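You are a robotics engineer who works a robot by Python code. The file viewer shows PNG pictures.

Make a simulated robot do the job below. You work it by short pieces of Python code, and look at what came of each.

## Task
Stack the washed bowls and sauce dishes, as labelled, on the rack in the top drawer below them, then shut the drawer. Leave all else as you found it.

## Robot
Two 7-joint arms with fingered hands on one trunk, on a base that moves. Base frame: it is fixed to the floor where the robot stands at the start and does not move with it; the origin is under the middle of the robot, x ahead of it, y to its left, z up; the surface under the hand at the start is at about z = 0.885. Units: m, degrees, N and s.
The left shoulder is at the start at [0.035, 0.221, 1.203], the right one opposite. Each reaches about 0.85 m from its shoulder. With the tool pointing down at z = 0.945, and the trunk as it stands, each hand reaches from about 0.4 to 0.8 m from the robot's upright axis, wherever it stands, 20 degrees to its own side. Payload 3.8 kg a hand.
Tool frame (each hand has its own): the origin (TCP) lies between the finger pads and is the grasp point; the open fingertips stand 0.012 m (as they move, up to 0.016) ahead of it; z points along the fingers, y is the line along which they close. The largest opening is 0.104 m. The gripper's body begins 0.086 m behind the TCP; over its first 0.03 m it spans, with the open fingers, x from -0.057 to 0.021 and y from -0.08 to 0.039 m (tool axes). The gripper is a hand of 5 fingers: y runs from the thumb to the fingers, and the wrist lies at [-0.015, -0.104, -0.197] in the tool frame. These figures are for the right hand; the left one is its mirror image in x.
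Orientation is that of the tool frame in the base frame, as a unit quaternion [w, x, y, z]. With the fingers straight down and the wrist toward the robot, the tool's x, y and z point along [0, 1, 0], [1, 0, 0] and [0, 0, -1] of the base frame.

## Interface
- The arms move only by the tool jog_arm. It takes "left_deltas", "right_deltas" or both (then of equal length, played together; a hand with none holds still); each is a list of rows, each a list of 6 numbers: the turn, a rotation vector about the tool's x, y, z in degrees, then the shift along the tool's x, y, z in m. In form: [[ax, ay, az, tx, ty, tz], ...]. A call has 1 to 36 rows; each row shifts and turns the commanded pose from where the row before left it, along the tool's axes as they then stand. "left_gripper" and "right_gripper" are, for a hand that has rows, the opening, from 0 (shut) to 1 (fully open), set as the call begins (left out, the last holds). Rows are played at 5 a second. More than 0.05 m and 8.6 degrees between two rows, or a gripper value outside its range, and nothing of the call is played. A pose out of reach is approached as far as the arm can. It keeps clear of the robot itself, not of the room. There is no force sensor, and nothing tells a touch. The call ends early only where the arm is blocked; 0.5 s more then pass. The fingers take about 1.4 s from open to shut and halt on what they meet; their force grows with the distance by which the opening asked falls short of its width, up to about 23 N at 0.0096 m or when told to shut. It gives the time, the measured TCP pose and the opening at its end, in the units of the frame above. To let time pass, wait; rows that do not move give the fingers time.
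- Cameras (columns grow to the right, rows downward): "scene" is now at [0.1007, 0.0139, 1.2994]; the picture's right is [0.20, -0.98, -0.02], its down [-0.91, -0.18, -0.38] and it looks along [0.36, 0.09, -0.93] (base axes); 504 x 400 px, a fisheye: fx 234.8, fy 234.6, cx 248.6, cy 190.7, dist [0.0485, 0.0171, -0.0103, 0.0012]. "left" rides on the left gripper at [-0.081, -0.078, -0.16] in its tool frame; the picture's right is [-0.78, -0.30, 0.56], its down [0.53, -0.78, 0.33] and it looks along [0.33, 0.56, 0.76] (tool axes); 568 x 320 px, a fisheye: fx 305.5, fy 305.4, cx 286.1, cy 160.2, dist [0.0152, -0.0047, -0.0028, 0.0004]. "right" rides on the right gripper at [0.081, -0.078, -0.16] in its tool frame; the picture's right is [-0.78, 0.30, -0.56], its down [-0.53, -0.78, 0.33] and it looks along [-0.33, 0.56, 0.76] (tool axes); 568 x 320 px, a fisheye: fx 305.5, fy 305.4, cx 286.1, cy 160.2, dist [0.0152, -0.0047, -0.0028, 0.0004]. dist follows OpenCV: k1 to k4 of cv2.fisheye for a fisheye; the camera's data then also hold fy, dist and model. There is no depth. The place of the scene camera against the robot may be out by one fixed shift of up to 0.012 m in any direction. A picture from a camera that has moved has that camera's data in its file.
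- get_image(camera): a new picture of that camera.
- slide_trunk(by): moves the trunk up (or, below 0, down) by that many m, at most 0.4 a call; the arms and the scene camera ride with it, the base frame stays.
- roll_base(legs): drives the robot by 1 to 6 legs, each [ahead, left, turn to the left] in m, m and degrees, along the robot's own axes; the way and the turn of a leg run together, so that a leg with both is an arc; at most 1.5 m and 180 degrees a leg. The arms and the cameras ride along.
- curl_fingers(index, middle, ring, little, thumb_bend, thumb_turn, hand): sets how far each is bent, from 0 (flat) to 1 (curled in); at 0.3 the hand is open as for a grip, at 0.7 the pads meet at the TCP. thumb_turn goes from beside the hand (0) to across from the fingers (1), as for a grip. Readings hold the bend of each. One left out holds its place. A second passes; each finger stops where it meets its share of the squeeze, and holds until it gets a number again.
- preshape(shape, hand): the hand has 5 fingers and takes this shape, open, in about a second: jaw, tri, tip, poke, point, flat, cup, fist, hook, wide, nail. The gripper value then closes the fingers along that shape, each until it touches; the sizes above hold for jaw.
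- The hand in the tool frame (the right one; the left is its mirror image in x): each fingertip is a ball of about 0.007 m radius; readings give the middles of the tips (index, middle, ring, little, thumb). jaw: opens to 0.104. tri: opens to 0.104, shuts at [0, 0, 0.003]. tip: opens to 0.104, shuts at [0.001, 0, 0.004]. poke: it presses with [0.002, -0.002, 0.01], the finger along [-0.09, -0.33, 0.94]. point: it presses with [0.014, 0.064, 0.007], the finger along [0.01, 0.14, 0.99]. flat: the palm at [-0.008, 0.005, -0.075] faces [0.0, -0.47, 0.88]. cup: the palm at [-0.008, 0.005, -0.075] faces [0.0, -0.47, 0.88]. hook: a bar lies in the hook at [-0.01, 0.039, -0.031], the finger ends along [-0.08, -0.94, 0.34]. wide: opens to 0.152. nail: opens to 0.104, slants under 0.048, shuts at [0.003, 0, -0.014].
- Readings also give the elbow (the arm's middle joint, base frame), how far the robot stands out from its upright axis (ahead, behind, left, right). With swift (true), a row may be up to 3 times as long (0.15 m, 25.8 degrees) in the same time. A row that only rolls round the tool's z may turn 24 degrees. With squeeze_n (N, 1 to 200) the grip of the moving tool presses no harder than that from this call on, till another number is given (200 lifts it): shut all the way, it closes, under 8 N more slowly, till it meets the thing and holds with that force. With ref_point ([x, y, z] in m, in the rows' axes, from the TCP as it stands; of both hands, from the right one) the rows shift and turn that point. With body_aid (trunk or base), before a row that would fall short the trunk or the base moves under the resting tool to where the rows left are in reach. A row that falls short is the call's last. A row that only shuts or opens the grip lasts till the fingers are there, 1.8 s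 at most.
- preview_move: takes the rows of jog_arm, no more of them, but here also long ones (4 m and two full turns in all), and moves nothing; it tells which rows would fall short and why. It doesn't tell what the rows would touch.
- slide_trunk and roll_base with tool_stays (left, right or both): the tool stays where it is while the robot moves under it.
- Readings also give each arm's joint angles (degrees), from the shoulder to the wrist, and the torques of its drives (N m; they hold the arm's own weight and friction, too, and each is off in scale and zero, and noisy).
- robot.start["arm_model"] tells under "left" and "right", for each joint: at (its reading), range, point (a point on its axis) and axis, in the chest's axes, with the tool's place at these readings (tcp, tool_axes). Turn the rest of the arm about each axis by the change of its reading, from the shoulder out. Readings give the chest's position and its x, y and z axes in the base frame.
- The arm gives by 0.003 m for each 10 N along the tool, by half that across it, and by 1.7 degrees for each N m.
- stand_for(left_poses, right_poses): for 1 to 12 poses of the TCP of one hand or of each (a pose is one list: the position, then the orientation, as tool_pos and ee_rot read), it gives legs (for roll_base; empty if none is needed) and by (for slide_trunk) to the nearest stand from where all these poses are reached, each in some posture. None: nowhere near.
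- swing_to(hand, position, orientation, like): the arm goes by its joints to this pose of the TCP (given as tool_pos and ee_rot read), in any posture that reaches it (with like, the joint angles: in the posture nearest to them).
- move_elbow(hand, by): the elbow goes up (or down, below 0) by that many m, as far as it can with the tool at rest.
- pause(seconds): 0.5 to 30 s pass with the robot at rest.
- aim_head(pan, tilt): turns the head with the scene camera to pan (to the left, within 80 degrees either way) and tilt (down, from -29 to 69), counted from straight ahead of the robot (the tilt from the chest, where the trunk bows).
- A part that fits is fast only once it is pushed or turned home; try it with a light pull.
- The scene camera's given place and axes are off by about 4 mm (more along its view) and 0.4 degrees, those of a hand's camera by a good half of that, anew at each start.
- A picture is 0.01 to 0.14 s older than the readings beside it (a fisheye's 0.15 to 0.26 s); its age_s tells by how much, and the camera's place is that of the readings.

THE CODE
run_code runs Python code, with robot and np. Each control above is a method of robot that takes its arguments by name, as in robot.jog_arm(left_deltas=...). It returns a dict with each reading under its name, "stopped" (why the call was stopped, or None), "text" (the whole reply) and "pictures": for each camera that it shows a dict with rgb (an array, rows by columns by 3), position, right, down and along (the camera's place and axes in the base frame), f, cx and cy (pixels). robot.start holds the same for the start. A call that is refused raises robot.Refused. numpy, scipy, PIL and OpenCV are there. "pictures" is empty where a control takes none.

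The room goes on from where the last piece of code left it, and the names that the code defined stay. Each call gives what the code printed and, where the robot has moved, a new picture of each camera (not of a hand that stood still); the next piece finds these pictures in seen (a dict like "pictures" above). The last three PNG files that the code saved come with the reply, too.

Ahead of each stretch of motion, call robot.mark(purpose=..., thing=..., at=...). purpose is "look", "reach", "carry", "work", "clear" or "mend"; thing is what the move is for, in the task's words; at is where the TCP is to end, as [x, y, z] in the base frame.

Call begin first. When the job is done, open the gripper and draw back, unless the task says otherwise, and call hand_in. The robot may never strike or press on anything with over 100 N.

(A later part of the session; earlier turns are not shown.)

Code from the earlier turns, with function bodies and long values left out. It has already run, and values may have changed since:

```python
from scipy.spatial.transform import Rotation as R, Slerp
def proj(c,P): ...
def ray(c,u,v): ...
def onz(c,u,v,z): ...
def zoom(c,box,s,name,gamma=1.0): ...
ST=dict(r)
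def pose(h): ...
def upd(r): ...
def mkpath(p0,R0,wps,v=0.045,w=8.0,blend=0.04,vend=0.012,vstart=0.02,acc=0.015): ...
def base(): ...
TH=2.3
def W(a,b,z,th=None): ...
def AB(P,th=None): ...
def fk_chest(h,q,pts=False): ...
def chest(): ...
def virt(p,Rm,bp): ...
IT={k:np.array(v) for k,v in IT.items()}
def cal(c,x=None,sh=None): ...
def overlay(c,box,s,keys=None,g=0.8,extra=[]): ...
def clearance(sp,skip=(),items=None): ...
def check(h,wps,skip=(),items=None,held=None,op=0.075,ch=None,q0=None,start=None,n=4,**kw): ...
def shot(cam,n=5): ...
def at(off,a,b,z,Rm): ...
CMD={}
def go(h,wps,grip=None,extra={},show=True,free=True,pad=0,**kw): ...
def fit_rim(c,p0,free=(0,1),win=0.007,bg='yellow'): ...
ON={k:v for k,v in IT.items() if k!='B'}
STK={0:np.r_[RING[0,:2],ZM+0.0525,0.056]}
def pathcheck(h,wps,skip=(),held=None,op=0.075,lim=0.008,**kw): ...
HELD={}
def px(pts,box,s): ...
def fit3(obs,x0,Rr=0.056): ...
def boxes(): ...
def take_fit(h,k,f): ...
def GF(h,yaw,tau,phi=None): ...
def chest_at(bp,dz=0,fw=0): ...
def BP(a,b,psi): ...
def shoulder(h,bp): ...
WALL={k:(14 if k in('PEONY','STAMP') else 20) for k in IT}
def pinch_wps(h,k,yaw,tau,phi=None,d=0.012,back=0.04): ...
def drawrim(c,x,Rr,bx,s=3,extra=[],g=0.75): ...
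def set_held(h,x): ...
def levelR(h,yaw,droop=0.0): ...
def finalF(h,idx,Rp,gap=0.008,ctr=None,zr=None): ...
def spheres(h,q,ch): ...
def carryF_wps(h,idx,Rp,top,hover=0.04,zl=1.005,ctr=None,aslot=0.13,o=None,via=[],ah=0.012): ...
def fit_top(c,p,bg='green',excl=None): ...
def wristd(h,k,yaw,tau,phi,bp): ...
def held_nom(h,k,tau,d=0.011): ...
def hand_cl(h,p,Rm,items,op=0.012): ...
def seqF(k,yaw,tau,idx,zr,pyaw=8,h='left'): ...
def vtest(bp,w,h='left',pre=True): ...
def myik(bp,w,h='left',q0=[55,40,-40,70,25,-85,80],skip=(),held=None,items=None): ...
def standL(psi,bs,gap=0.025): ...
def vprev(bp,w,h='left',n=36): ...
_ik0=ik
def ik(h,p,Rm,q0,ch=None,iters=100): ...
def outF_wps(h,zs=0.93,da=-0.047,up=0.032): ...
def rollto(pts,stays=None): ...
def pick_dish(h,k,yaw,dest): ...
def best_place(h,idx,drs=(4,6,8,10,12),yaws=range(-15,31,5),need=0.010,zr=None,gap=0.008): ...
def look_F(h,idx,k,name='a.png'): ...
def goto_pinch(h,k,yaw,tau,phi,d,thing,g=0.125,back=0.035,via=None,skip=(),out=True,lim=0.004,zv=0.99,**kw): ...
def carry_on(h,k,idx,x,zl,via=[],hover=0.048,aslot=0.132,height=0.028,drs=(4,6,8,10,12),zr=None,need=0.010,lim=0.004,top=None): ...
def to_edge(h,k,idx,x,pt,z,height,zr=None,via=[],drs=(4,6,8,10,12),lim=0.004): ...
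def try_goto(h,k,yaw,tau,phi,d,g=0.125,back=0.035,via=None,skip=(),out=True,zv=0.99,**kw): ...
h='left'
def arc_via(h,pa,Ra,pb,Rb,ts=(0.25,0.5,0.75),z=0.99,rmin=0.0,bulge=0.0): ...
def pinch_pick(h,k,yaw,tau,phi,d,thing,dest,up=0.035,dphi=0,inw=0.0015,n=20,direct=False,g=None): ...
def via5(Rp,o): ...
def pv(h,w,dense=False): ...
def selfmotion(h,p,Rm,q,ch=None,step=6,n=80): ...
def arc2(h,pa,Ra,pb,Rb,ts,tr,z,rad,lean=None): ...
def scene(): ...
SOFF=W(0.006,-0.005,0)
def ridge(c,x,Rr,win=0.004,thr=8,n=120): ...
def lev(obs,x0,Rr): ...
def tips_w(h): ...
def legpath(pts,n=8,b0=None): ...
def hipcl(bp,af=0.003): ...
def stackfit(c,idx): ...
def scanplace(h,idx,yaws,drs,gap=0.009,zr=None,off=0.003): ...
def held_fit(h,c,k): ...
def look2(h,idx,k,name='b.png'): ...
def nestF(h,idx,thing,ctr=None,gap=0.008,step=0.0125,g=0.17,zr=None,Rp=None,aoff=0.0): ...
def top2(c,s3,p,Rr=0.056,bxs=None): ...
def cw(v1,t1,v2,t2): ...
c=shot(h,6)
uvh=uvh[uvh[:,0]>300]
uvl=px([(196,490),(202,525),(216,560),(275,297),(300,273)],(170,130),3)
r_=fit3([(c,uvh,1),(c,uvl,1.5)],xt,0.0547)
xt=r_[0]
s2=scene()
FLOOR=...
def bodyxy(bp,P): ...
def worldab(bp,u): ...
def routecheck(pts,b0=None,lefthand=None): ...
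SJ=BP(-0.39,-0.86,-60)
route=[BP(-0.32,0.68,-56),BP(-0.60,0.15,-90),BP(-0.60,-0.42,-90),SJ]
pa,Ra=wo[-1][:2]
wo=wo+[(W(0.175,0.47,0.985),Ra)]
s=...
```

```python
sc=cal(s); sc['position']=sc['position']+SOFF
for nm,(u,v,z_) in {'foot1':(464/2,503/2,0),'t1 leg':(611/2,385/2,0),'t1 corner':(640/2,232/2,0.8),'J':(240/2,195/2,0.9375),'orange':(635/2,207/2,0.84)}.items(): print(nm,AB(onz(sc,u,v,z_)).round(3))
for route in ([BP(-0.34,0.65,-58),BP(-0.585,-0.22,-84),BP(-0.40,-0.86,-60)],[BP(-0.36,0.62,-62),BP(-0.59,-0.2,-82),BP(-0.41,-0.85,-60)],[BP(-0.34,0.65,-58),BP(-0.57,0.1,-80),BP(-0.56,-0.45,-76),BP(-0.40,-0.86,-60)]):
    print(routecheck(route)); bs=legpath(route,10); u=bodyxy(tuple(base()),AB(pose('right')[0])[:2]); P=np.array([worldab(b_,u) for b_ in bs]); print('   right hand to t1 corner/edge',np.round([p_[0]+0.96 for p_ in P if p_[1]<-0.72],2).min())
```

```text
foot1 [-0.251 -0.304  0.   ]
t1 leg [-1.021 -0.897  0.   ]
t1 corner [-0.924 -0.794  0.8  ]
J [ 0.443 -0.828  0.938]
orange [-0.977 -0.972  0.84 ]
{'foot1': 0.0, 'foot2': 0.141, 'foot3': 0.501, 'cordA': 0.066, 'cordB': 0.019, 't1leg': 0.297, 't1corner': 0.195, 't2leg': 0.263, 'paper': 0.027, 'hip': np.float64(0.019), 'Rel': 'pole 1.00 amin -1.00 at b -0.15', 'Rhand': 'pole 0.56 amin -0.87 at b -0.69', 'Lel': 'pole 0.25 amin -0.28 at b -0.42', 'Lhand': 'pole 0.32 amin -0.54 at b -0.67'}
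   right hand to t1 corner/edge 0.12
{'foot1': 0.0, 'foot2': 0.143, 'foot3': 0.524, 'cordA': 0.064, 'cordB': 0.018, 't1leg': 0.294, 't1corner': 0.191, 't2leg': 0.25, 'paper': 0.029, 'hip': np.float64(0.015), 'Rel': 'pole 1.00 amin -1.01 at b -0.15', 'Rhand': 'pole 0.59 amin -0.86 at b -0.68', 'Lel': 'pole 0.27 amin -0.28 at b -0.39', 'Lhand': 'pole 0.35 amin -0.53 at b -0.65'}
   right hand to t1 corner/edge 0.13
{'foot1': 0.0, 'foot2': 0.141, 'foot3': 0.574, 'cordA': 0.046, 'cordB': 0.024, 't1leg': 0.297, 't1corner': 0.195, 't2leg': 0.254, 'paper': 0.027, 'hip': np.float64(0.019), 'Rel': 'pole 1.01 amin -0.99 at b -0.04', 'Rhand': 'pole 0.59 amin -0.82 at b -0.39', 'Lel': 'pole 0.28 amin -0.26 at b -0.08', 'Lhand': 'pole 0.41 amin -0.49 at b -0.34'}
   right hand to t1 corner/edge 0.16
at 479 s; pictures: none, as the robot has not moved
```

```python
FLOOR['foot1']=(-0.262,-0.295); uR=bodyxy(tuple(base()),AB(pose('right')[0])[:2]); best=[]
for a2 in (-0.58,-0.60,-0.62):
  for b2 in (0.0,-0.15,-0.3):
    for p2 in (-92,-88,-84):
      for end in ((-0.41,-0.86,-60),(-0.43,-0.86,-62)):
        route=[BP(-0.33,0.66,-58),BP(a2,b2,p2),BP(*end)]; bs=legpath(route,10); P=np.array([worldab(b_,uR) for b_ in bs])
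        d=lambda Q:min(np.linalg.norm(np.maximum(0,np.maximum(np.array([-0.39,-0.27])-bodyxy(b_,Q),bodyxy(b_,Q)-np.array([0.235,0.27])))) for b_ in bs)
        m=(d(FLOOR['foot1']),min(d(FLOOR['cordA']),d(FLOOR['cordB'])),min(p_[0]+0.94 for p_ in P if p_[1]<-0.70))
        best.append((round(min(m[0]-0.04,m[1]-0.005,m[2]-0.05),3),a2,b2,p2,end,np.round(m,3)))
for b_ in sorted(best,key=lambda x:-x[0])[:6]: print(b_)
```

```text
(np.float64(0.022), -0.62, 0.0, -88, (-0.43, -0.86, -62), array([0.062, 0.039, 0.085]))
(np.float64(0.019), -0.6, 0.0, -92, (-0.43, -0.86, -62), array([0.059, 0.042, 0.069]))
(np.float64(0.019), -0.62, 0.0, -88, (-0.41, -0.86, -60), array([0.059, 0.028, 0.092]))
(np.float64(0.016), -0.6, 0.0, -92, (-0.41, -0.86, -60), array([0.056, 0.03 , 0.076]))
(np.float64(0.012), -0.62, 0.0, -92, (-0.41, -0.86, -60), array([0.068, 0.035, 0.062]))
(np.float64(0.01), -0.62, 0.0, -84, (-0.43, -0.86, -62), array([0.05 , 0.029, 0.115]))
at 479 s; pictures: none, as the robot has not moved
```

```python
bn=tuple(base()); pR,RR_=pose('right'); print(bodyxy(bn,AB(pR)[:2]),pR[2])
S=selfmotion('right',pR,RR_,ST['right_joint angles'])
for qq,el in S[::max(1,len(S)//10)]+S[-1:]: print('   ',qq.round(),bodyxy(bn,el[:2]).round(3),round(el[2],3))
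Rb=R.from_euler('z',bn[2],degrees=True)
for d in ((0.04,0.08,0),(0.08,0.10,-0.02),(0.05,0.10,-0.05)):
    p=pR+Rb.apply(d); q=np.array(ST['right_joint angles'])
    for pp,R2 in mkpath(pR,RR_,[(p,RR_)]): q,e,P_=_ik0('right',pp,R2,q,chest(),100)
    S=selfmotion('right',p,RR_,q); cp,cR=chest(); el=AB(cp+cR@fk_chest('right',q,True)[2][3])
    print(d,q.round(),bodyxy(bn,el[:2]).round(3),round(el[2],3),'| lowest',[(qq.round(),bodyxy(bn,e_[:2]).round(3),round(e_[2],3)) for qq,e_ in [min(S,key=lambda x:x[1][2])]])
```

```text
[ 0.43695604 -0.33019824] 0.9846
    [-62.  74.  22. 130. 107.  53. -12.] [-0.02  -0.504] 1.151
    [-46.  53.  15. 130. 100.  34. -19.] [-0.082 -0.458] 1.074
    [-37.  29.  18. 130.  92.  11. -25.] [-0.114 -0.369] 0.996
    [-33.  18.  20. 130.  73.   1. -12.] [-0.114 -0.32 ] 0.968
    [-33.  18.  20. 130.  47.   0.  14.] [-0.113 -0.318] 0.967
    [-33.  17.  20. 130.  22.   0.  39.] [-0.113 -0.317] 0.967
    [-32.  17.  20. 130.  -4.   0.  64.] [-0.113 -0.317] 0.967
    [-32.  17.  20. 130. -29.   0.  90.] [-0.113 -0.317] 0.967
    [-32.  17.  20. 130. -55.   0. 115.] [-0.113 -0.316] 0.966
    [-32.  16.  21. 130. -80.   1. 140.] [-0.113 -0.313] 0.965
    [-25.  -0.  26. 130. -95.  18. 145.] [-0.09  -0.231] 0.936
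    [ -12.  -21.   37.  130. -102.   39.  138.] [-0.027 -0.131] 0.929
    [ -12.  -21.   37.  130. -102.   39.  138.] [-0.027 -0.131] 0.929
(0.04, 0.08, 0) [-23.  38.  -4. 129. 113.  29. -50.] [-0.049 -0.398] 0.984 | lowest [(array([ -22.,    8.,    7.,  129.,  161.,    7., -116.]), array([-0.072, -0.265]), np.float64(0.932))]
(0.08, 0.1, -0.02) [-11.  34. -12. 121. 112.  29. -52.] [-0.008 -0.38 ] 0.96 | lowest [(array([ -14.,    4.,    4.,  121.,  161.,    6., -122.]), array([-0.032, -0.242]), np.float64(0.917))]
(0.05, 0.1, -0.05) [-19.  30.  -9. 120.  97.  26. -41.] [-0.044 -0.363] 0.958 | lowest [(array([-20.,  -3.,   7., 120., -73.,   4., 108.]), array([-0.063, -0.21 ]), np.float64(0.925))]
at 479 s; pictures: none, as the robot has not moved
```

```python
IT['J']=np.array([0.442,-0.828,0.9375,0.056]); WALL['J']=20; ON['J']=IT['J']
robot.mark(purpose='reach',thing='last plain bowl',at=[float(v) for v in W(0.44,-0.775,0.93)])
upd(robot.move_elbow(hand='right',by=-0.035)); print(ST['right_joint angles'],ST['stands out'])
upd(robot.aim_head(pan=15,tilt=42))
route=[BP(-0.33,0.66,-58),BP(-0.615,0.0,-88),BP(-0.42,-0.86,-61)]
print(routecheck(route))
if ST['stands out'][3]<0.44:
    rollto(route[:2]); s2=scene(); zoom(s2,(0,0,504,400),2,'a.png',0.8)
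```

```text
[-35.8, 26.4, 18.1, 130.1, 91.6, 8.9, -26.1] [0.491, 0.379, 0.346, 0.425]
{'foot1': 0.057, 'foot2': 0.158, 'foot3': 0.592, 'cordA': 0.078, 'cordB': 0.032, 't1leg': 0.285, 't1corner': 0.183, 't2leg': 0.236, 'paper': 0.026, 'hip': np.float64(0.018), 'Rel': 'pole 0.97 amin -0.98 at b -0.00', 'Rhand': 'pole 0.59 amin -0.93 at b -0.45', 'Lel': 'pole 0.33 amin -0.33 at b -0.22', 'Lhand': 'pole 0.40 amin -0.60 at b -0.45'}
legs [[-0.002, -0.267, -7.9], [0.554, -0.471, -30.0]] base [-0.6068 -0.0102] -86.2 stands out [0.491, 0.378, 0.346, 0.426] t 488.5
at 488 s; pictures: scene, right, left, a.png
```

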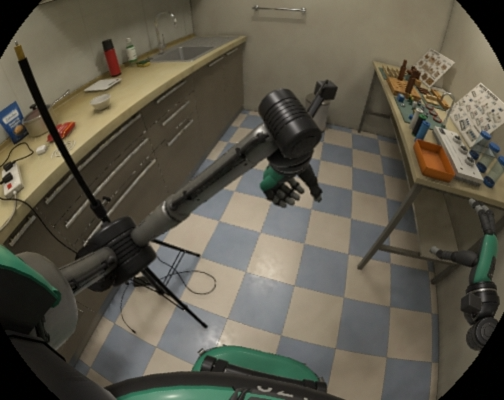

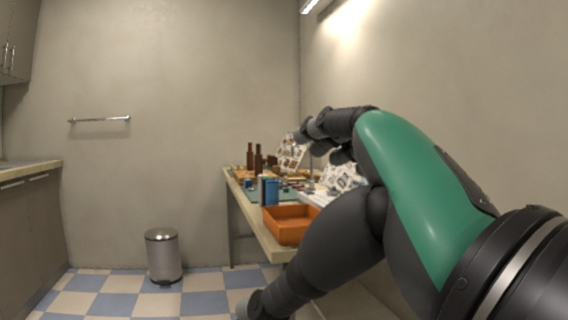

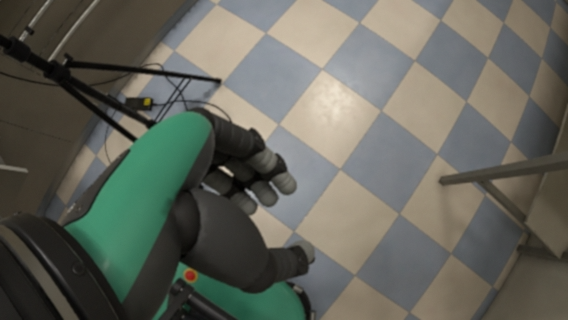

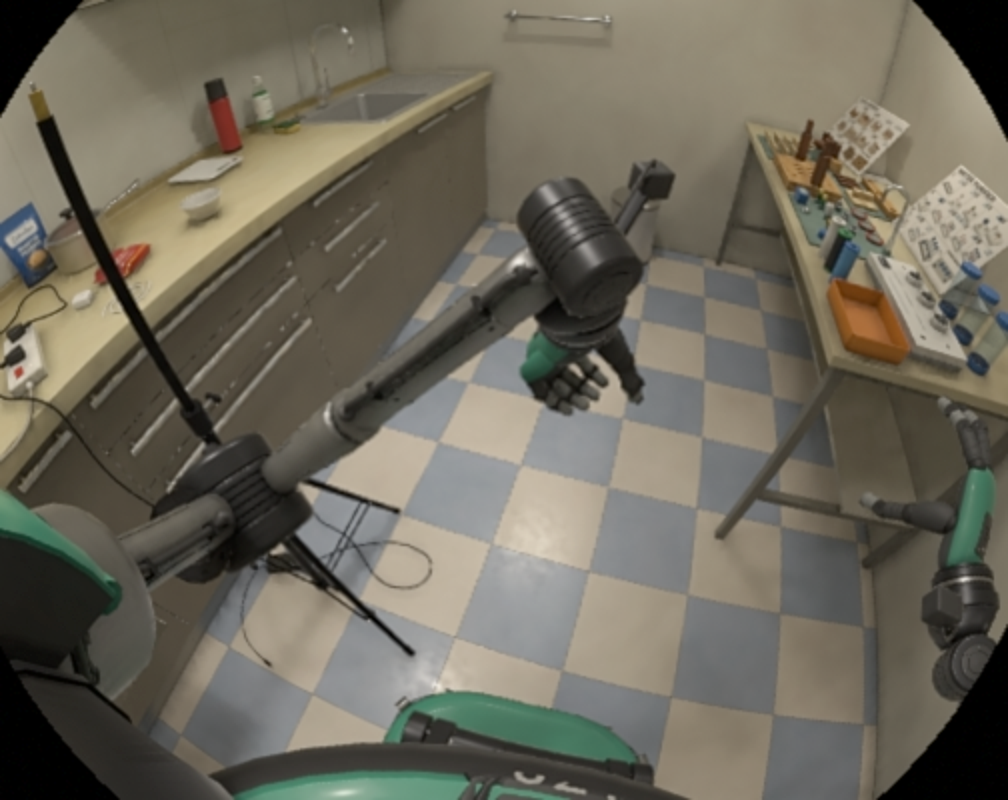

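```python
M={'foot1':(413/2,654/2,0.005),'foot2':(399/2,512/2,0.005),'loop a':(432/2,566/2,0),'loop b':(420/2,586/2,0),'loop c':(415/2,547/2,0),'t1 leg':(719/2,537/2,0),'t1 corner':(832/2,360/2,0.8),'orange':(843/2,332/2,0.85),'J':(201/2,199/2,0.9375),'plug':(268/2,664/2,0)}
PM={k_:AB(onz(s2,*v)).round(3) for k_,v in M.items()}; print(PM)
FLOOR.update({'foot1':PM['foot1'][:2],'foot2':PM['foot2'][:2],'cordA':PM['loop b'][:2],'cordB':PM['loop a'][:2],'cordC':PM['loop c'][:2],'t1leg':PM['t1 leg'][:2],'t1corner':PM['t1 corner'][:2]})
for route in ([BP(-0.42,-0.86,-61)],[BP(-0.44,-0.86,-63)],[BP(-0.60,-0.35,-84),BP(-0.41,-0.86,-60)]):
    r_=routecheck(route); r_.pop('hip'); print(r_); bs=legpath(route,20); P=np.array([worldab(b_,uR) for b_ in bs]); print('   right hand to table edge',np.round([p_[0]-PM['t1 corner'][0] for p_ in P if p_[1]<PM['t1 corner'][1]+0.1],3).min())
```

```text
{'foot1': array([-0.261, -0.285,  0.005]), 'foot2': array([-0.038, -0.672,  0.005]), 'loop a': array([-0.207, -0.545,  0.   ]), 'loop b': array([-0.199, -0.475,  0.   ]), 'loop c': array([-0.134, -0.583,  0.   ]), 't1 leg': array([-1.024, -0.888,  0.   ]), 't1 corner': array([-0.969, -0.839,  0.8  ]), 'orange': array([-0.972, -0.862,  0.85 ]), 'J': array([ 0.427, -0.829,  0.938]), 'plug': array([ 0.108, -0.084,  0.   ])}
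{'foot1': 0.049, 'foot2': 0.151, 'foot3': 0.607, 'cordA': 0.068, 'cordB': 0.04, 't1leg': 0.272, 't1corner': 0.2, 't2leg': 0.238, 'paper': 0.863, 'cordC': 0.096, 'Rel': 'pole 0.97 amin -0.98 at b -0.03', 'Rhand': 'pole 0.94 amin -0.88 at b -0.58', 'Lel': 'pole 0.32 amin -0.30 at b -0.30', 'Lhand': 'pole 0.62 amin -0.56 at b -0.55'}
   right hand to table edge 0.141
{'foot1': 0.052, 'foot2': 0.167, 'foot3': 0.614, 'cordA': 0.076, 'cordB': 0.05, 't1leg': 0.263, 't1corner': 0.192, 't2leg': 0.238, 'paper': 0.863, 'cordC': 0.108, 'Rel': 'pole 0.97 amin -0.98 at b -0.03', 'Rhand': 'pole 0.94 amin -0.89 at b -0.58', 'Lel': 'pole 0.32 amin -0.30 at b -0.30', 'Lhand': 'pole 0.62 amin -0.56 at b -0.55'}
   right hand to table edge 0.133
{'foot1': 0.059, 'foot2': 0.146, 'foot3': 0.628, 'cordA': 0.09, 'cordB': 0.056, 't1leg': 0.264, 't1corner': 0.196, 't2leg': 0.255, 'paper': 0.817, 'cordC': 0.106, 'Rel': 'pole 0.98 amin -0.98 at b 0.00', 'Rhand': 'pole 0.95 amin -0.90 at b -0.51', 'Lel': 'pole 0.34 amin -0.31 at b -0.26', 'Lhand': 'pole 0.63 amin -0.58 at b -0.50'}
   right hand to table edge 0.08
at 488 s; pictures: none, as the robot has not moved
```

```python
SJ=BP(-0.425,-0.86,-62); rollto([SJ]); s2=scene(); zoom(s2,(0,0,504,400),2,'a.png',0.8)
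IT['J'][:2]=[0.434,-0.828]; f=fit_rim(s2,IT['J'],win=0.015); print(f, AB(shoulder(h,tuple(base()))))
u,v=proj(s2,W(*IT['J'][:3])).astype(int); overlay(s2,(max(u-50,0),max(v-40,0),u+50,v+40),9,keys=[],extra=[f[0]]).save('b.png')
```

```text
legs [[0.874, -0.058, 24.2]] base [-0.419  -0.8575] -61.7 stands out [0.491, 0.362, 0.346, 0.426] t 495.6
(array([ 0.4443, -0.8412,  0.9375,  0.056 ]), 22, 0.1) [-0.21290056 -0.77819954  1.2031156 ]
at 496 s; pictures: scene, right, left, a.png, b.png
```

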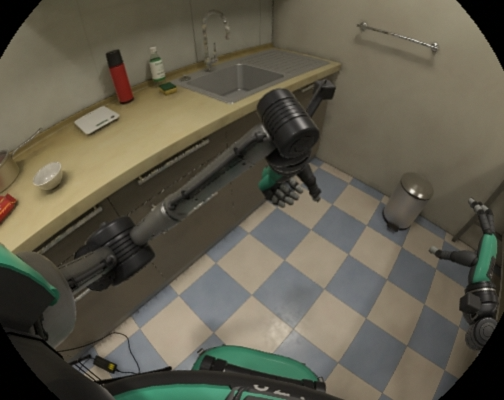

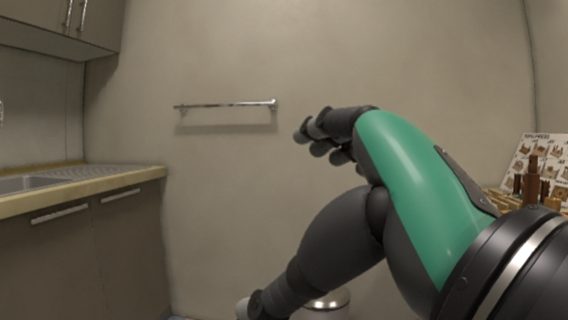

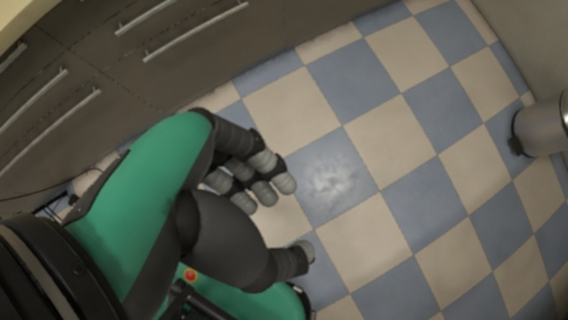

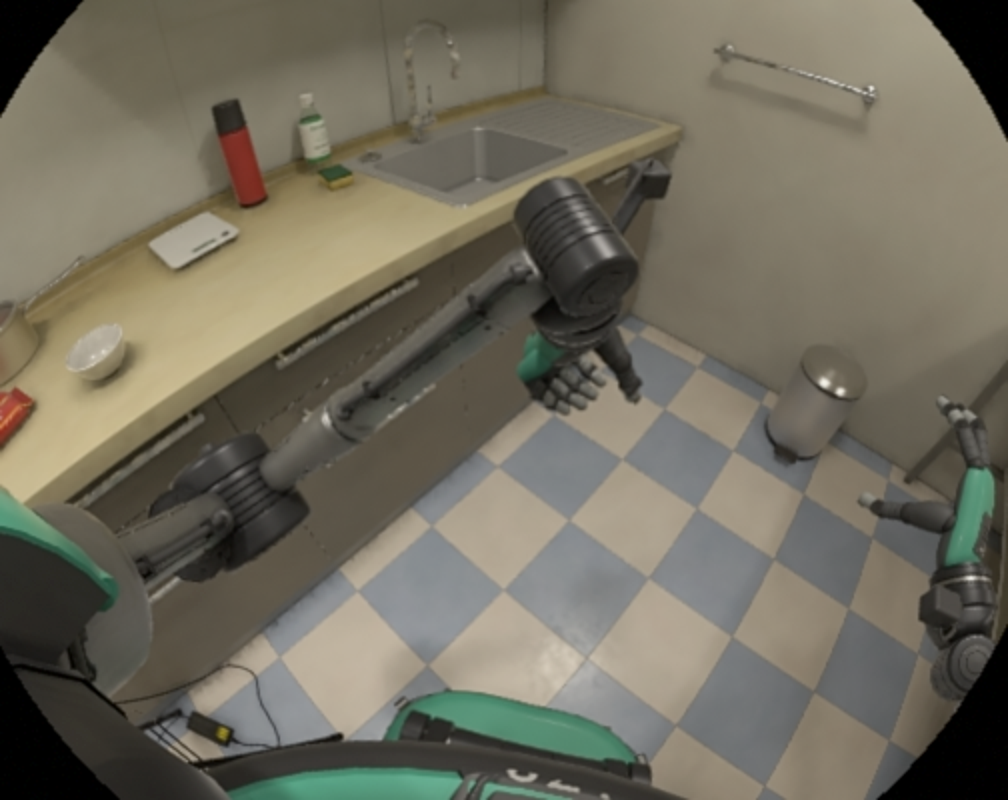

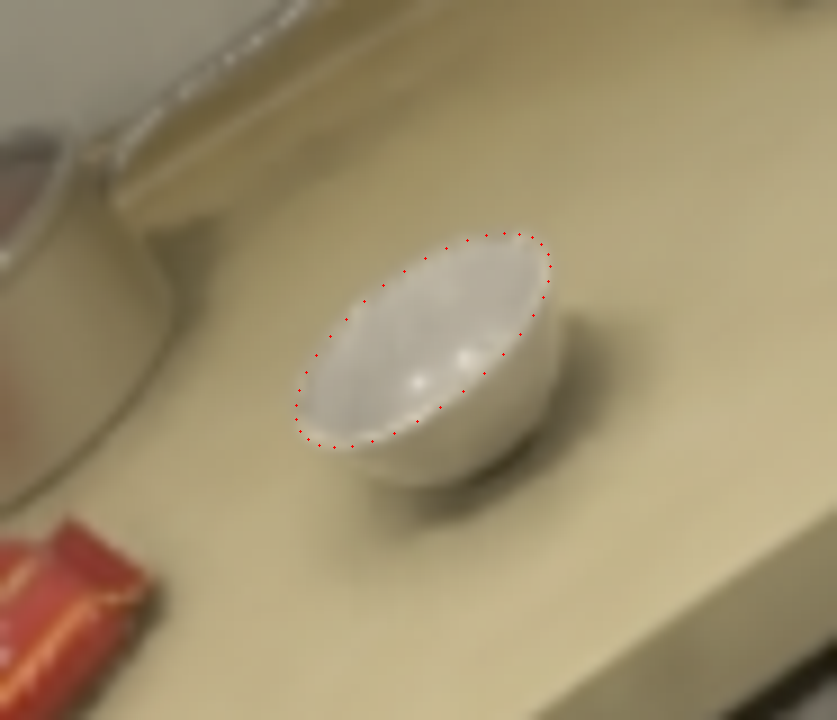

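```python
IT['J'][:2]=[0.442,-0.838]; ON['J']=IT['J']
OBJ={'packet':np.array([0.5,-0.6,0.915,0.075]),'pot':np.array([0.68,-0.56,1.03,0.11]),'pothandle':np.array([0.74,-0.78,1.06,0.09]),'scale':np.array([0.75,-1.15,0.91,0.13])}
print(AB(onz(s2,41,131,1.0)),AB(onz(s2,10,203,0.9)),AB(onz(s2,97,120,0.9)))
pa,Ra=CMD[h]; print(AB(pa))
for yaw,tau in ((60,21),(75,21),(90,21)):
    w1,o=pinch_wps(h,'J',yaw,tau,33,0.0115,back=0.045); sl=Slerp([0,1],R.concatenate([Ra,w1[0][1]]))
    via=[(W(0.10,-1.22,0.99),sl(0.3)),(W(0.36,-0.99,0.99),sl(0.72))]
    print(yaw,tau,pv(h,via+w1,True)[:100],check(h,via+w1,items=OBJ,op=0.022,start=CMD[h]))
```

```text
[ 0.65764892 -0.87889894  1.        ] [ 0.49113419 -0.66274731  0.9       ] [ 0.72152633 -1.10889202  0.9       ]
[-0.21224456 -1.25769545  0.9846    ]
60 21 every row is in reach ([('counter', (0.017, 23, 25)), ('packet', (0.057, 30, 24)), ('cab', (0.062, 23, 25)), ('pot', (0.129, 37, 23))], np.float64(0.0002), array([ 45.,  71.,  -6.,  27.,  53., -74.,  78.]))
75 21 every row is in reach ([('counter', (0.017, 23, 25)), ('cab', (0.062, 23, 25)), ('packet', (0.063, 16, 25)), ('pot', (0.153, 37, 23))], np.float64(0.0002), array([ 20.,  66.,  22.,  47.,  42., -82., 101.]))
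90 21 every row is in reach ([('counter', (0.017, 23, 25)), ('cab', (0.062, 23, 25)), ('packet', (0.07, 15, 25)), ('pothandle', (0.179, 0, 25))], np.float64(0.0002), array([ 14.,  61.,  30.,  57.,  33., -89., 118.]))
at 496 s; pictures: scene
```

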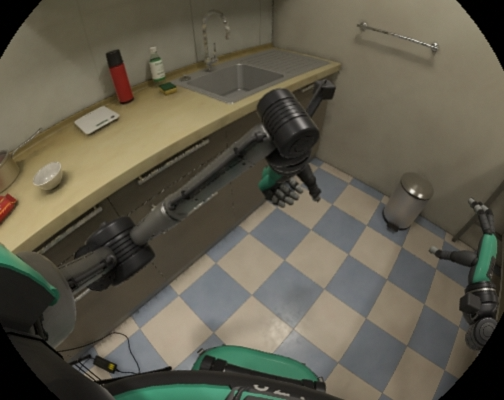

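```python
bn=base(); bo=np.array(BP(-0.6068,-0.0102,-86.2)); Rz=R.from_euler('z',bo[2]-bn[2],degrees=True); so=dict(s2)
so['position']=Rz.apply(s2['position']-np.r_[bn[:2],0])+np.r_[bo[:2],0]
for k_ in ('right','down','along'): so[k_]=Rz.apply(s2[k_])
def tri(c1,u1,c2,u2):
    A=np.zeros((3,3)); b=np.zeros(3)
    for c_,u in ((c1,u1),(c2,u2)):
        d=ray(c_,np.array(float(u[0])),np.array(float(u[1]))); d=d/np.linalg.norm(d); M_=np.eye(3)-np.outer(d,d); A+=M_; b+=M_@c_['position']
    return AB(np.linalg.solve(A,b)).round(3)
print('handle tip',tri(so,(138/2,182/2),s2,(82/2,261/2)),'J',tri(so,(201/2,199/2),s2,(96/2,347/2)))
```

```text
handle tip [ 0.747 -0.872  0.972] J [ 0.438 -0.846  0.932]
at 496 s; pictures: none, as the robot has not moved
```

```python
IT['J'][:2]=[0.440,-0.840]; ON['J']=IT['J']; yaw,tau,phi=78,21,33
w1,o=pinch_wps(h,'J',yaw,tau,phi,0.0115,back=0.045); sl=Slerp([0,1],R.concatenate([Ra,w1[0][1]]))
via=[(W(0.10,-1.22,0.99),sl(0.3)),(W(0.36,-0.99,0.992),sl(0.72))]
c,f=goto_pinch(h,'J',yaw,tau,phi,0.0115,'last plain bowl',g=0.2,via=via,back=0.045,out=False)
```

```text
every row is in reach ([('counter', (0.017, 23, 25)), ('cab', (0.062, 23, 25)), ('pole', (0.241, 12, 21)), ('strip', (0.351, 37, 23))], np.float64(0.0002), array([ 18.,  64.,  26.,  50.,  38., -84., 104.]))
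every row is in reach ([('J', (0.01, 23, 20)), ('counter', (0.062, 23, 22)), ('cab', (0.107, 23, 22)), ('pole', (0.241, 12, 22))], np.float64(0.0002), array([ 17.,  65.,  35.,  55.,  34., -92., 102.]))
left rows 23 at [ 0.4458 -0.7724  0.9712] err [-0.0005  0.0019 -0.0034] rot 0.3 open 0.0313 q [-5.2, 75.2, 32.5, 55.5, 57.5, -83.1, 109.8] t 500.5
fit J [ 0.4453 -0.8367  0.9375  0.056 ] 37 0.14 map [ 0.44   -0.84    0.9375  0.056 ] [ 0.4453 -0.837   0.9367  0.056 ] elbow [ 0.049 -0.66   1.137]
at 501 s; pictures: scene, left, b.png
```

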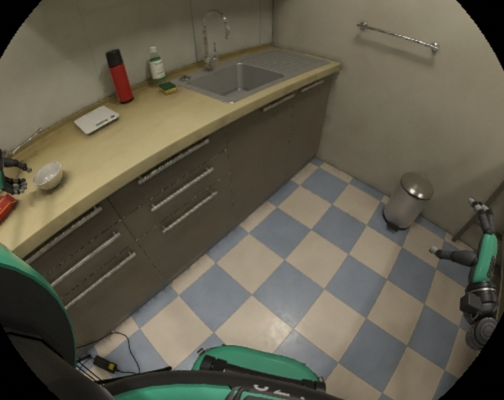

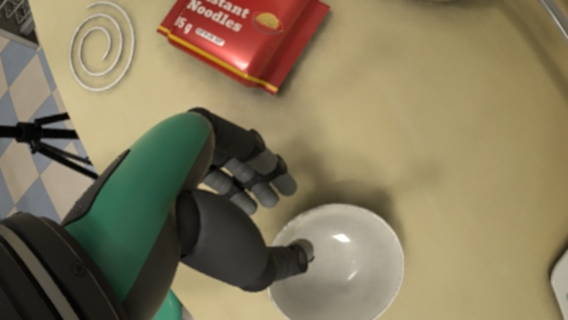

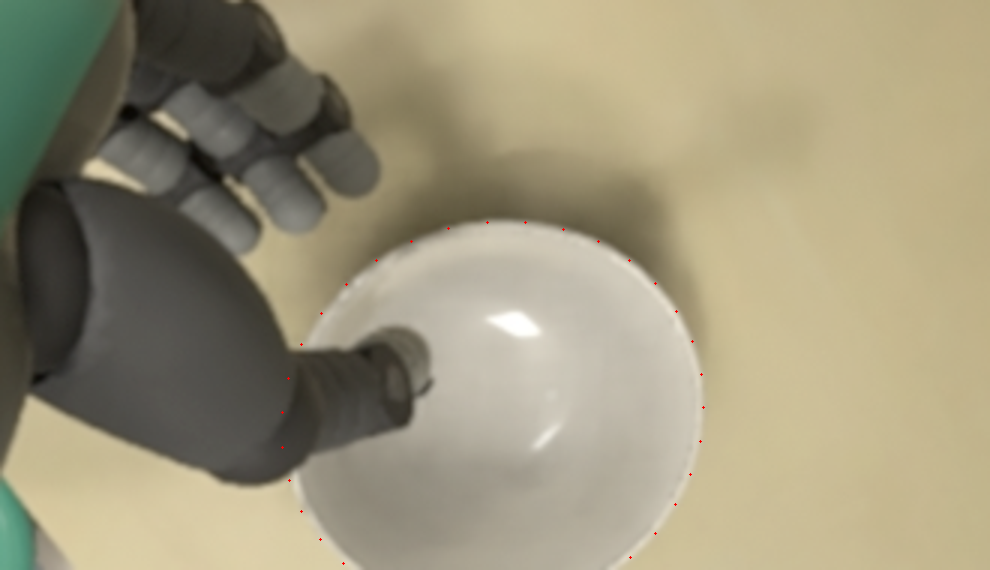

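```python
take_fit(h,'J',f)
w1,o=pinch_wps(h,'J',yaw,tau,phi,0.0115)
t=pv(h,w1[1:]+[(w1[-1][0]+[0,0,0.04],w1[-1][1])],True); print(t)
if t.startswith('every'): c,x=pinch_pick(h,'J',yaw,tau,phi,0.0115,'last plain bowl',W(0.223,0.465,0.705),g=0.19,up=0.04)
```

```text
every row is in reach
left rows 4 at [ 0.4577 -0.786   0.9306] err [-0.      0.0021  0.001 ] rot 0.2 open 0.0301 q [13.7, 76.6, 5.0, 46.4, 63.0, -75.1, 109.6] t 501.8
tips z [0.917  0.9136 0.9099 0.9138 0.9406]
closed 0.0004 [[-0.0069, 0.0049, 0.0039], [0.0105, 0.0062, 0.0039], [0.0274, 0.0024, 0.0002], [0.0418, 0.0035, -0.0115], [-0.0001, -0.0081, 0.0018]] [0.71, 0.7, 0.71, 0.72, 0.69, 1.0] [0.9268 0.921  0.9209 0.9253 0.9335]
rim [ 0.4451 -0.8387  0.9376  0.0155  0.0061] n 34 res 0.07 off [ 0.0098 -0.0494  0.0213] droop -0.5 side -0.8
left rows 4 at [ 0.4579 -0.787   0.9699] err [0.0001 0.0011 0.0003] rot 0.5 open 0.0 q [11.3, 81.5, 6.7, 48.8, 66.8, -78.5, 110.7] t 505.0
rim [ 0.4534 -0.8411  0.9791  0.1185  0.0514] n 49 res 0.12 off [ 0.0013 -0.0503  0.0223] droop -4.3 side -6.1
0.0 [[-0.0029, 0.0051, 0.0028], [0.0115, 0.0038, 0.0032], [0.0268, -0.0007, -0.0012], [0.0426, 0.0009, -0.012], [-0.0001, -0.0081, 0.0018]] [0.7, 0.71, 0.72, 0.72, 0.69, 1.0]
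off [ 0.0013 -0.0503  0.0223] depth [0.0092 0.0147 0.0154 0.0141 0.0033] radial [0.0581 0.0564 0.0585 0.0728 0.0468]
at 505 s; pictures: scene, left, a.png
```

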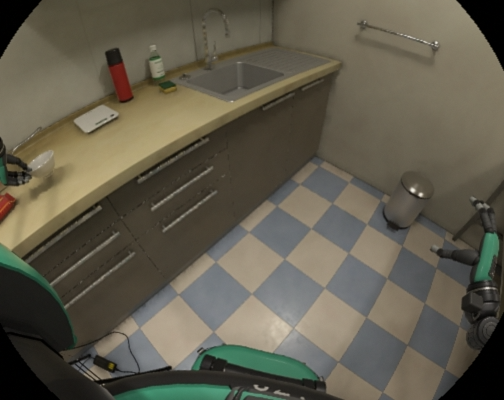

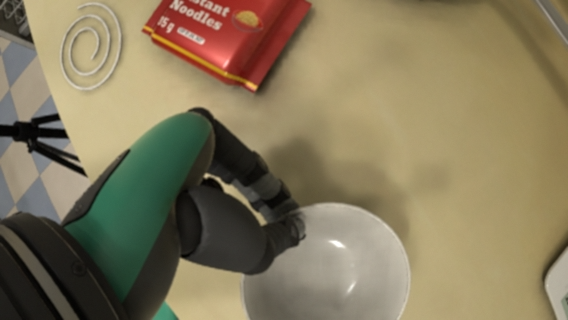

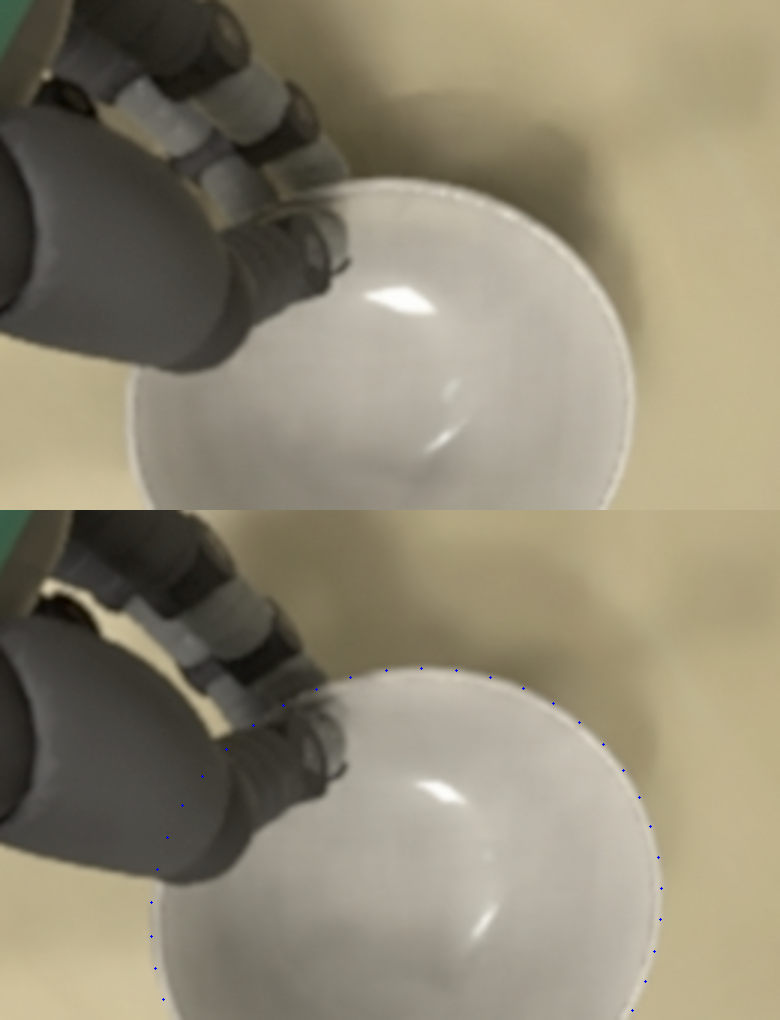

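```python
set_held(h,x); o=HELD[h][1]
SF=BP(-0.36,0.55,-32); print(AB(shoulder('left',SF)).round(3),AB(shoulder('right',SF)).round(3))
Rp=levelR(h,3,3); top=(at(o,0.145,0.4565,0.975,Rp),Rp); pc,Rc=virt(*top,SF); print('carry pose',AB(pc).round(3),bodyxy(tuple(base()),AB(pc)[:2]).round(3))
S=selfmotion(h,*CMD[h],ST[h+'_joint angles'])
for qq,el in S[::max(1,len(S)//8)]+S[-1:]: print('   ',qq.round(),el.round(3))
pa,Ra=CMD[h]; sl=Slerp([0,1],R.concatenate([Ra,Rc]))
w=[(at(o,0.36,-1.0,0.985,sl(0.35)),sl(0.35)),(at(o,0.17,-1.19,0.98,sl(0.78)),sl(0.78)),(pc,Rc)]
w2=[(at(o,0.134,0.4565,0.88,Rp),Rp),(at(o,0.135,0.4565,0.77,Rp),Rp),(at(o,0.152,0.4565,0.747,Rp),Rp),(finalF(h,1,Rp,0.009)[0],Rp)]
print(pv(h,w+[virt(*x_,SF) for x_ in w2],True))
for q in (np.array(ST[h+'_joint angles']),min(S,key=lambda x:abs(x[1][2]-1.11))[0]):
    q=q.copy()
    for pp,RR in mkpath(*CMD[h],w): q,e,_=_ik0(h,pp,RR,q,chest(),100)
    cp,cR=chest(); el=AB(cp+cR@fk_chest(h,q,True)[2][3]); print(q.round(),bodyxy(tuple(base()),el[:2]).round(3),el[2].round(3))
    ch=chest_at(SF); worst={}
    for pp,RR in mkpath(*top,w2):
        q,e,_=_ik0(h,pp,RR,q,ch,100)
        for k_,v in clearance(spheres(h,q,ch)).items(): worst[k_]=min(worst.get(k_,9),v[0])
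    print('   place',q.round(),round(e,4),sorted([(round(v,3),k_) for k_,v in worst.items()])[:3])
route=[BP(-0.612,-0.01,-87),SF]; print(routecheck(route,lefthand=np.array([0.535,0.228])))
```

```text
[-0.22   0.721  1.199] [-0.455  0.347  1.199]
carry pose [ 0.026 -1.205  0.972] [0.517 0.227]
    [-65.  90.  65.  50.  84. -71. 113.] [ 0.061 -0.67   1.196]
    [-26.  90.  27.  50.  84. -71. 113.] [ 0.061 -0.67   1.196]
    [  7.  83.   7.  50.  71. -77. 112.] [ 0.06  -0.671  1.17 ]
    [ 26.  65.  27.  50.  33. -90. 101.] [ 0.059 -0.711  1.106]
    [ 47.  50.  47.  50.  -7. -93.  85.] [ 0.061 -0.783  1.086]
    [ 69.  40.  69.  50. -46. -86.  71.] [ 0.065 -0.849  1.12 ]
    [ 93.  38.  93.  50. -84. -71.  64.] [ 0.068 -0.875  1.191]
    [ 116.   42.  116.   50. -124.  -55.   68.] [ 0.07  -0.848  1.258]
    [ 133.   50.  133.   50. -162.  -48.   81.] [ 0.069 -0.799  1.288]
every row is in reach
[ 40.  53. -27. 108.  60. -85.  81.] [0.163 0.445] 1.062
   place [ 30.  38. -38.  74.  49. -52.  65.] 0.0 [(np.float64(0.023), 'counter'), (np.float64(0.063), 'cab'), (np.float64(0.084), 'panel')]
[ 34.  40. -13. 108.  49. -95.  74.] [0.167 0.402] 1.013
   place [ 24.  30. -22.  74.  40. -58.  57.] 0.0 [(np.float64(0.023), 'counter'), (np.float64(0.062), 'panel'), (np.float64(0.063), 'cab')]
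{'foot1': 0.055, 'foot2': 0.151, 'foot3': 0.559, 'cordA': 0.072, 'cordB': 0.043, 't1leg': 0.29, 't1corner': 0.22, 't2leg': 0.239, 'paper': 0.384, 'cordC': 0.098, 'hip': np.float64(0.167), 'Rel': 'pole 0.93 amin -0.98 at b -0.02', 'Rhand': 'pole 0.38 amin -0.92 at b -0.46', 'Lel': 'pole 0.09 amin -0.10 at b -0.05', 'Lhand': 'pole 0.13 amin -0.36 at b -0.53'}
at 505 s; pictures: scene
```

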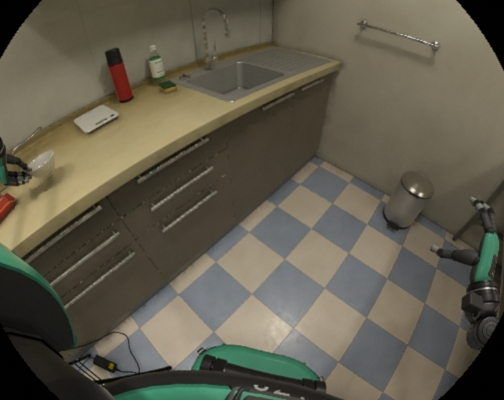

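```python
bn=tuple(base()); Rc=levelR(h,bn[2]-TH+42,3); pc=W(*worldab(bn,(0.49,0.06)),0.978); sl=Slerp([0,1],R.concatenate([Ra,Rc]))
w=[(at(o,0.35,-1.0,0.985,sl(0.35)),sl(0.35)),(at(o,0.12,-1.20,0.982,sl(0.78)),sl(0.78)),(pc,Rc)]
Rp=levelR(h,3,3); w2=[(at(o,0.134,0.4565,0.93,Rp),Rp),(at(o,0.135,0.4565,0.77,Rp),Rp),(at(o,0.152,0.4565,0.747,Rp),Rp),(finalF(h,1,Rp,0.009)[0],Rp)]
print(pv(h,w+[virt(*x_,SF) for x_ in w2],True))
for q in (np.array(ST[h+'_joint angles']),min(S,key=lambda x:abs(x[1][2]-1.11))[0]):
    q=q.copy()
    for pp,RR in mkpath(*CMD[h],w): q,e,_=_ik0(h,pp,RR,q,chest(),100)
    cp,cR=chest(); el=AB(cp+cR@fk_chest(h,q,True)[2][3]); print(q.round(),bodyxy(bn,el[:2]).round(3),el[2].round(3))
uE=bodyxy(bn,el[:2])
for route in ([BP(-0.612,-0.01,-87),SF],[BP(-0.615,-0.01,-88),BP(-0.56,0.33,-75),SF],[BP(-0.62,0.06,-88),SF]):
    r_=routecheck(route,lefthand=np.array([0.49,0.06])); bs=legpath(route,20); P=np.array([worldab(b_,uE) for b_ in bs]); r_['Lel']=round(np.linalg.norm(P-[0.03,-0.35],axis=1).min(),3); print(r_)
print(check(h,w,items=OBJ,held=(o,0.056,0.0525),op=0.008,start=CMD[h]))
```

```text
every row is in reach
[ 50.  34. -44. 115.  43. -98. 110.] [0.229 0.364] 1.034
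[  42.   24.  -34.  115.   33. -105.  101.] [0.216 0.325] 0.995
{'foot1': 0.055, 'foot2': 0.151, 'foot3': 0.559, 'cordA': 0.072, 'cordB': 0.043, 't1leg': 0.29, 't1corner': 0.22, 't2leg': 0.239, 'paper': 0.384, 'cordC': 0.098, 'hip': np.float64(0.167), 'Rel': 'pole 0.93 amin -0.98 at b -0.02', 'Rhand': 'pole 0.38 amin -0.92 at b -0.46', 'Lel': np.float64(0.275), 'Lhand': 'pole 0.24 amin -0.53 at b -0.50'}
{'foot1': 0.059, 'foot2': 0.152, 'foot3': 0.615, 'cordA': 0.075, 'cordB': 0.046, 't1leg': 0.29, 't1corner': 0.219, 't2leg': 0.239, 'paper': 0.384, 'cordC': 0.101, 'hip': np.float64(0.171), 'Rel': 'pole 0.94 amin -0.98 at b -0.01', 'Rhand': 'pole 0.42 amin -0.93 at b -0.46', 'Lel': np.float64(0.282), 'Lhand': 'pole 0.40 amin -0.54 at b -0.50'}
{'foot1': 0.058, 'foot2': 0.151, 'foot3': 0.595, 'cordA': 0.073, 'cordB': 0.043, 't1leg': 0.291, 't1corner': 0.22, 't2leg': 0.239, 'paper': 0.384, 'cordC': 0.099, 'hip': np.float64(0.171), 'Rel': 'pole 0.94 amin -0.99 at b 0.05', 'Rhand': 'pole 0.39 amin -0.94 at b -0.39', 'Lel': np.float64(0.276), 'Lhand': 'pole 0.28 amin -0.54 at b -0.43'}
([('counter', (0.042, 54, 0)), ('cab', (0.087, 54, 0)), ('packet', (0.105, 15, 0)), ('pothandle', (0.162, 43, 0))], np.float64(0.0002), array([  46.,   29.,  -39.,  115.,   38., -101.,  106.]))
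at 505 s; pictures: scene
```

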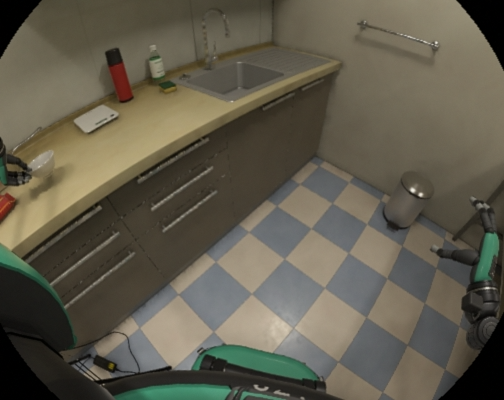

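```python
upd(robot.move_elbow(hand=h,by=-0.06)); print(ST[h+'_joint angles'],AB(np.array(ST['left_elbow'])).round(3))
t=pv(h,w+[virt(*x_,SF) for x_ in w2],True); print(t)
if t.startswith('every') and go(h,w,v=0.04,w=7.0,vend=0.015):
    c=shot(h,4); x=held_fit(h,c,'J'); print(ST['stands out'],ST[h+'_opening'],ST[h+'_fingertips'])
    drawrim(c,x,0.056,(170,130,500,320)).save('a.png')
```

```text
[28.1, 64.2, 27.2, 48.5, 30.0, -89.4, 100.1] [ 0.058 -0.715  1.109]
every row is in reach
left rows 22 at [-0.1351 -1.261   0.9785] err [-0.0012 -0.0006  0.0005] rot 0.3 open 0.0 q [37.6, 19.4, -29.0, 115.0, 27.7, -106.6, 96.1] t 511.2
rim [-0.1833 -1.2485  0.9788 -0.0977  0.0427] n 51 res 0.04 droop 6.1 side 0.4
off [ 0.0056 -0.0449  0.0208] depth [0.0091 0.0161 0.0134 0.0135 0.0031] radial [0.0534 0.0507 0.0513 0.066  0.043 ]
[0.532, 0.363, 0.373, 0.425] 0.0 [[-0.0065, 0.0053, 0.0044], [0.0116, 0.0053, 0.0043], [0.0266, -0.0019, -0.002], [0.0426, 0.0009, -0.012], [0.0001, -0.0068, 0.0014]]
at 511 s; pictures: scene, left, a.png
```

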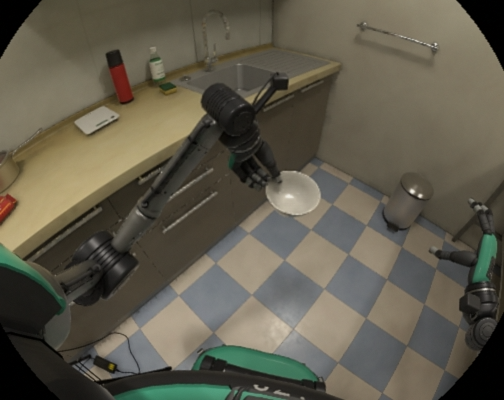

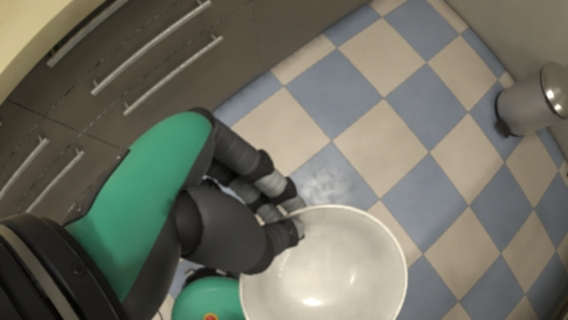

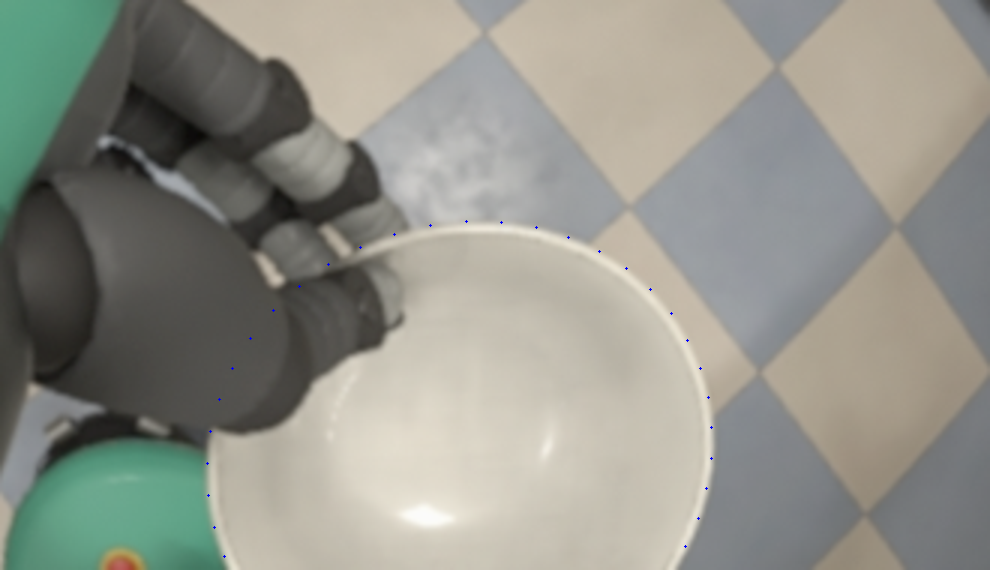

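```python
set_held(h,x); o=HELD[h][1]
route=[BP(-0.615,0.035,-87.5),SF]; r_=routecheck(route); print(r_)
if r_['foot1']>0.045 and min(r_['cordA'],r_['cordB'])>0.03:
    rollto(route)
    c=shot(h,4); x=held_fit(h,c,'J'); print(ST[h+'_opening'],ST[h+'_fingertips'],AB(pose(h)[0]))
    s2=scene(); overlay(s2,(0,0,504,400),2,keys=[],extra=[STK[i] for i in range(5)],g=0.75).save('a.png')
    overlay(c,(0,0,568,320),2,keys=[],extra=[STK[i] for i in range(5)],g=0.75).save('b.png')
```

```text
{'foot1': 0.055, 'foot2': 0.151, 'foot3': 0.581, 'cordA': 0.071, 'cordB': 0.042, 't1leg': 0.291, 't1corner': 0.22, 't2leg': 0.24, 'paper': 0.384, 'cordC': 0.097, 'hip': np.float64(0.169), 'Rel': 'pole 0.94 amin -0.98 at b 0.03', 'Rhand': 'pole 0.39 amin -0.93 at b -0.42', 'Lel': 'pole 0.30 amin -0.30 at b -0.16', 'Lhand': 'pole 0.26 amin -0.54 at b -0.45'}
legs [[-0.92, 0.048, -25.8], [-0.329, 0.499, 55.5]] base [-0.3732  0.5566] -30.5 stands out [0.532, 0.355, 0.373, 0.426] t 520.0
rim [ 0.0316  0.3446  0.9772 -0.1292 -0.0705] n 42 res 0.11 droop 8.1 side -2.5
off [ 0.0036 -0.0457  0.0245] depth [0.0094 0.0162 0.0141 0.0161 0.0034] radial [0.055  0.0518 0.054  0.0691 0.0453]
0.0 [[-0.0065, 0.0053, 0.0044], [0.0127, 0.0036, 0.0038], [0.0248, -0.0017, -0.0023], [0.0426, 0.0009, -0.012], [0.0001, -0.0068, 0.0014]] [0.08022736 0.36287266 0.9787    ]
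at 520 s; pictures: scene, right, left, a.png, b.png
```

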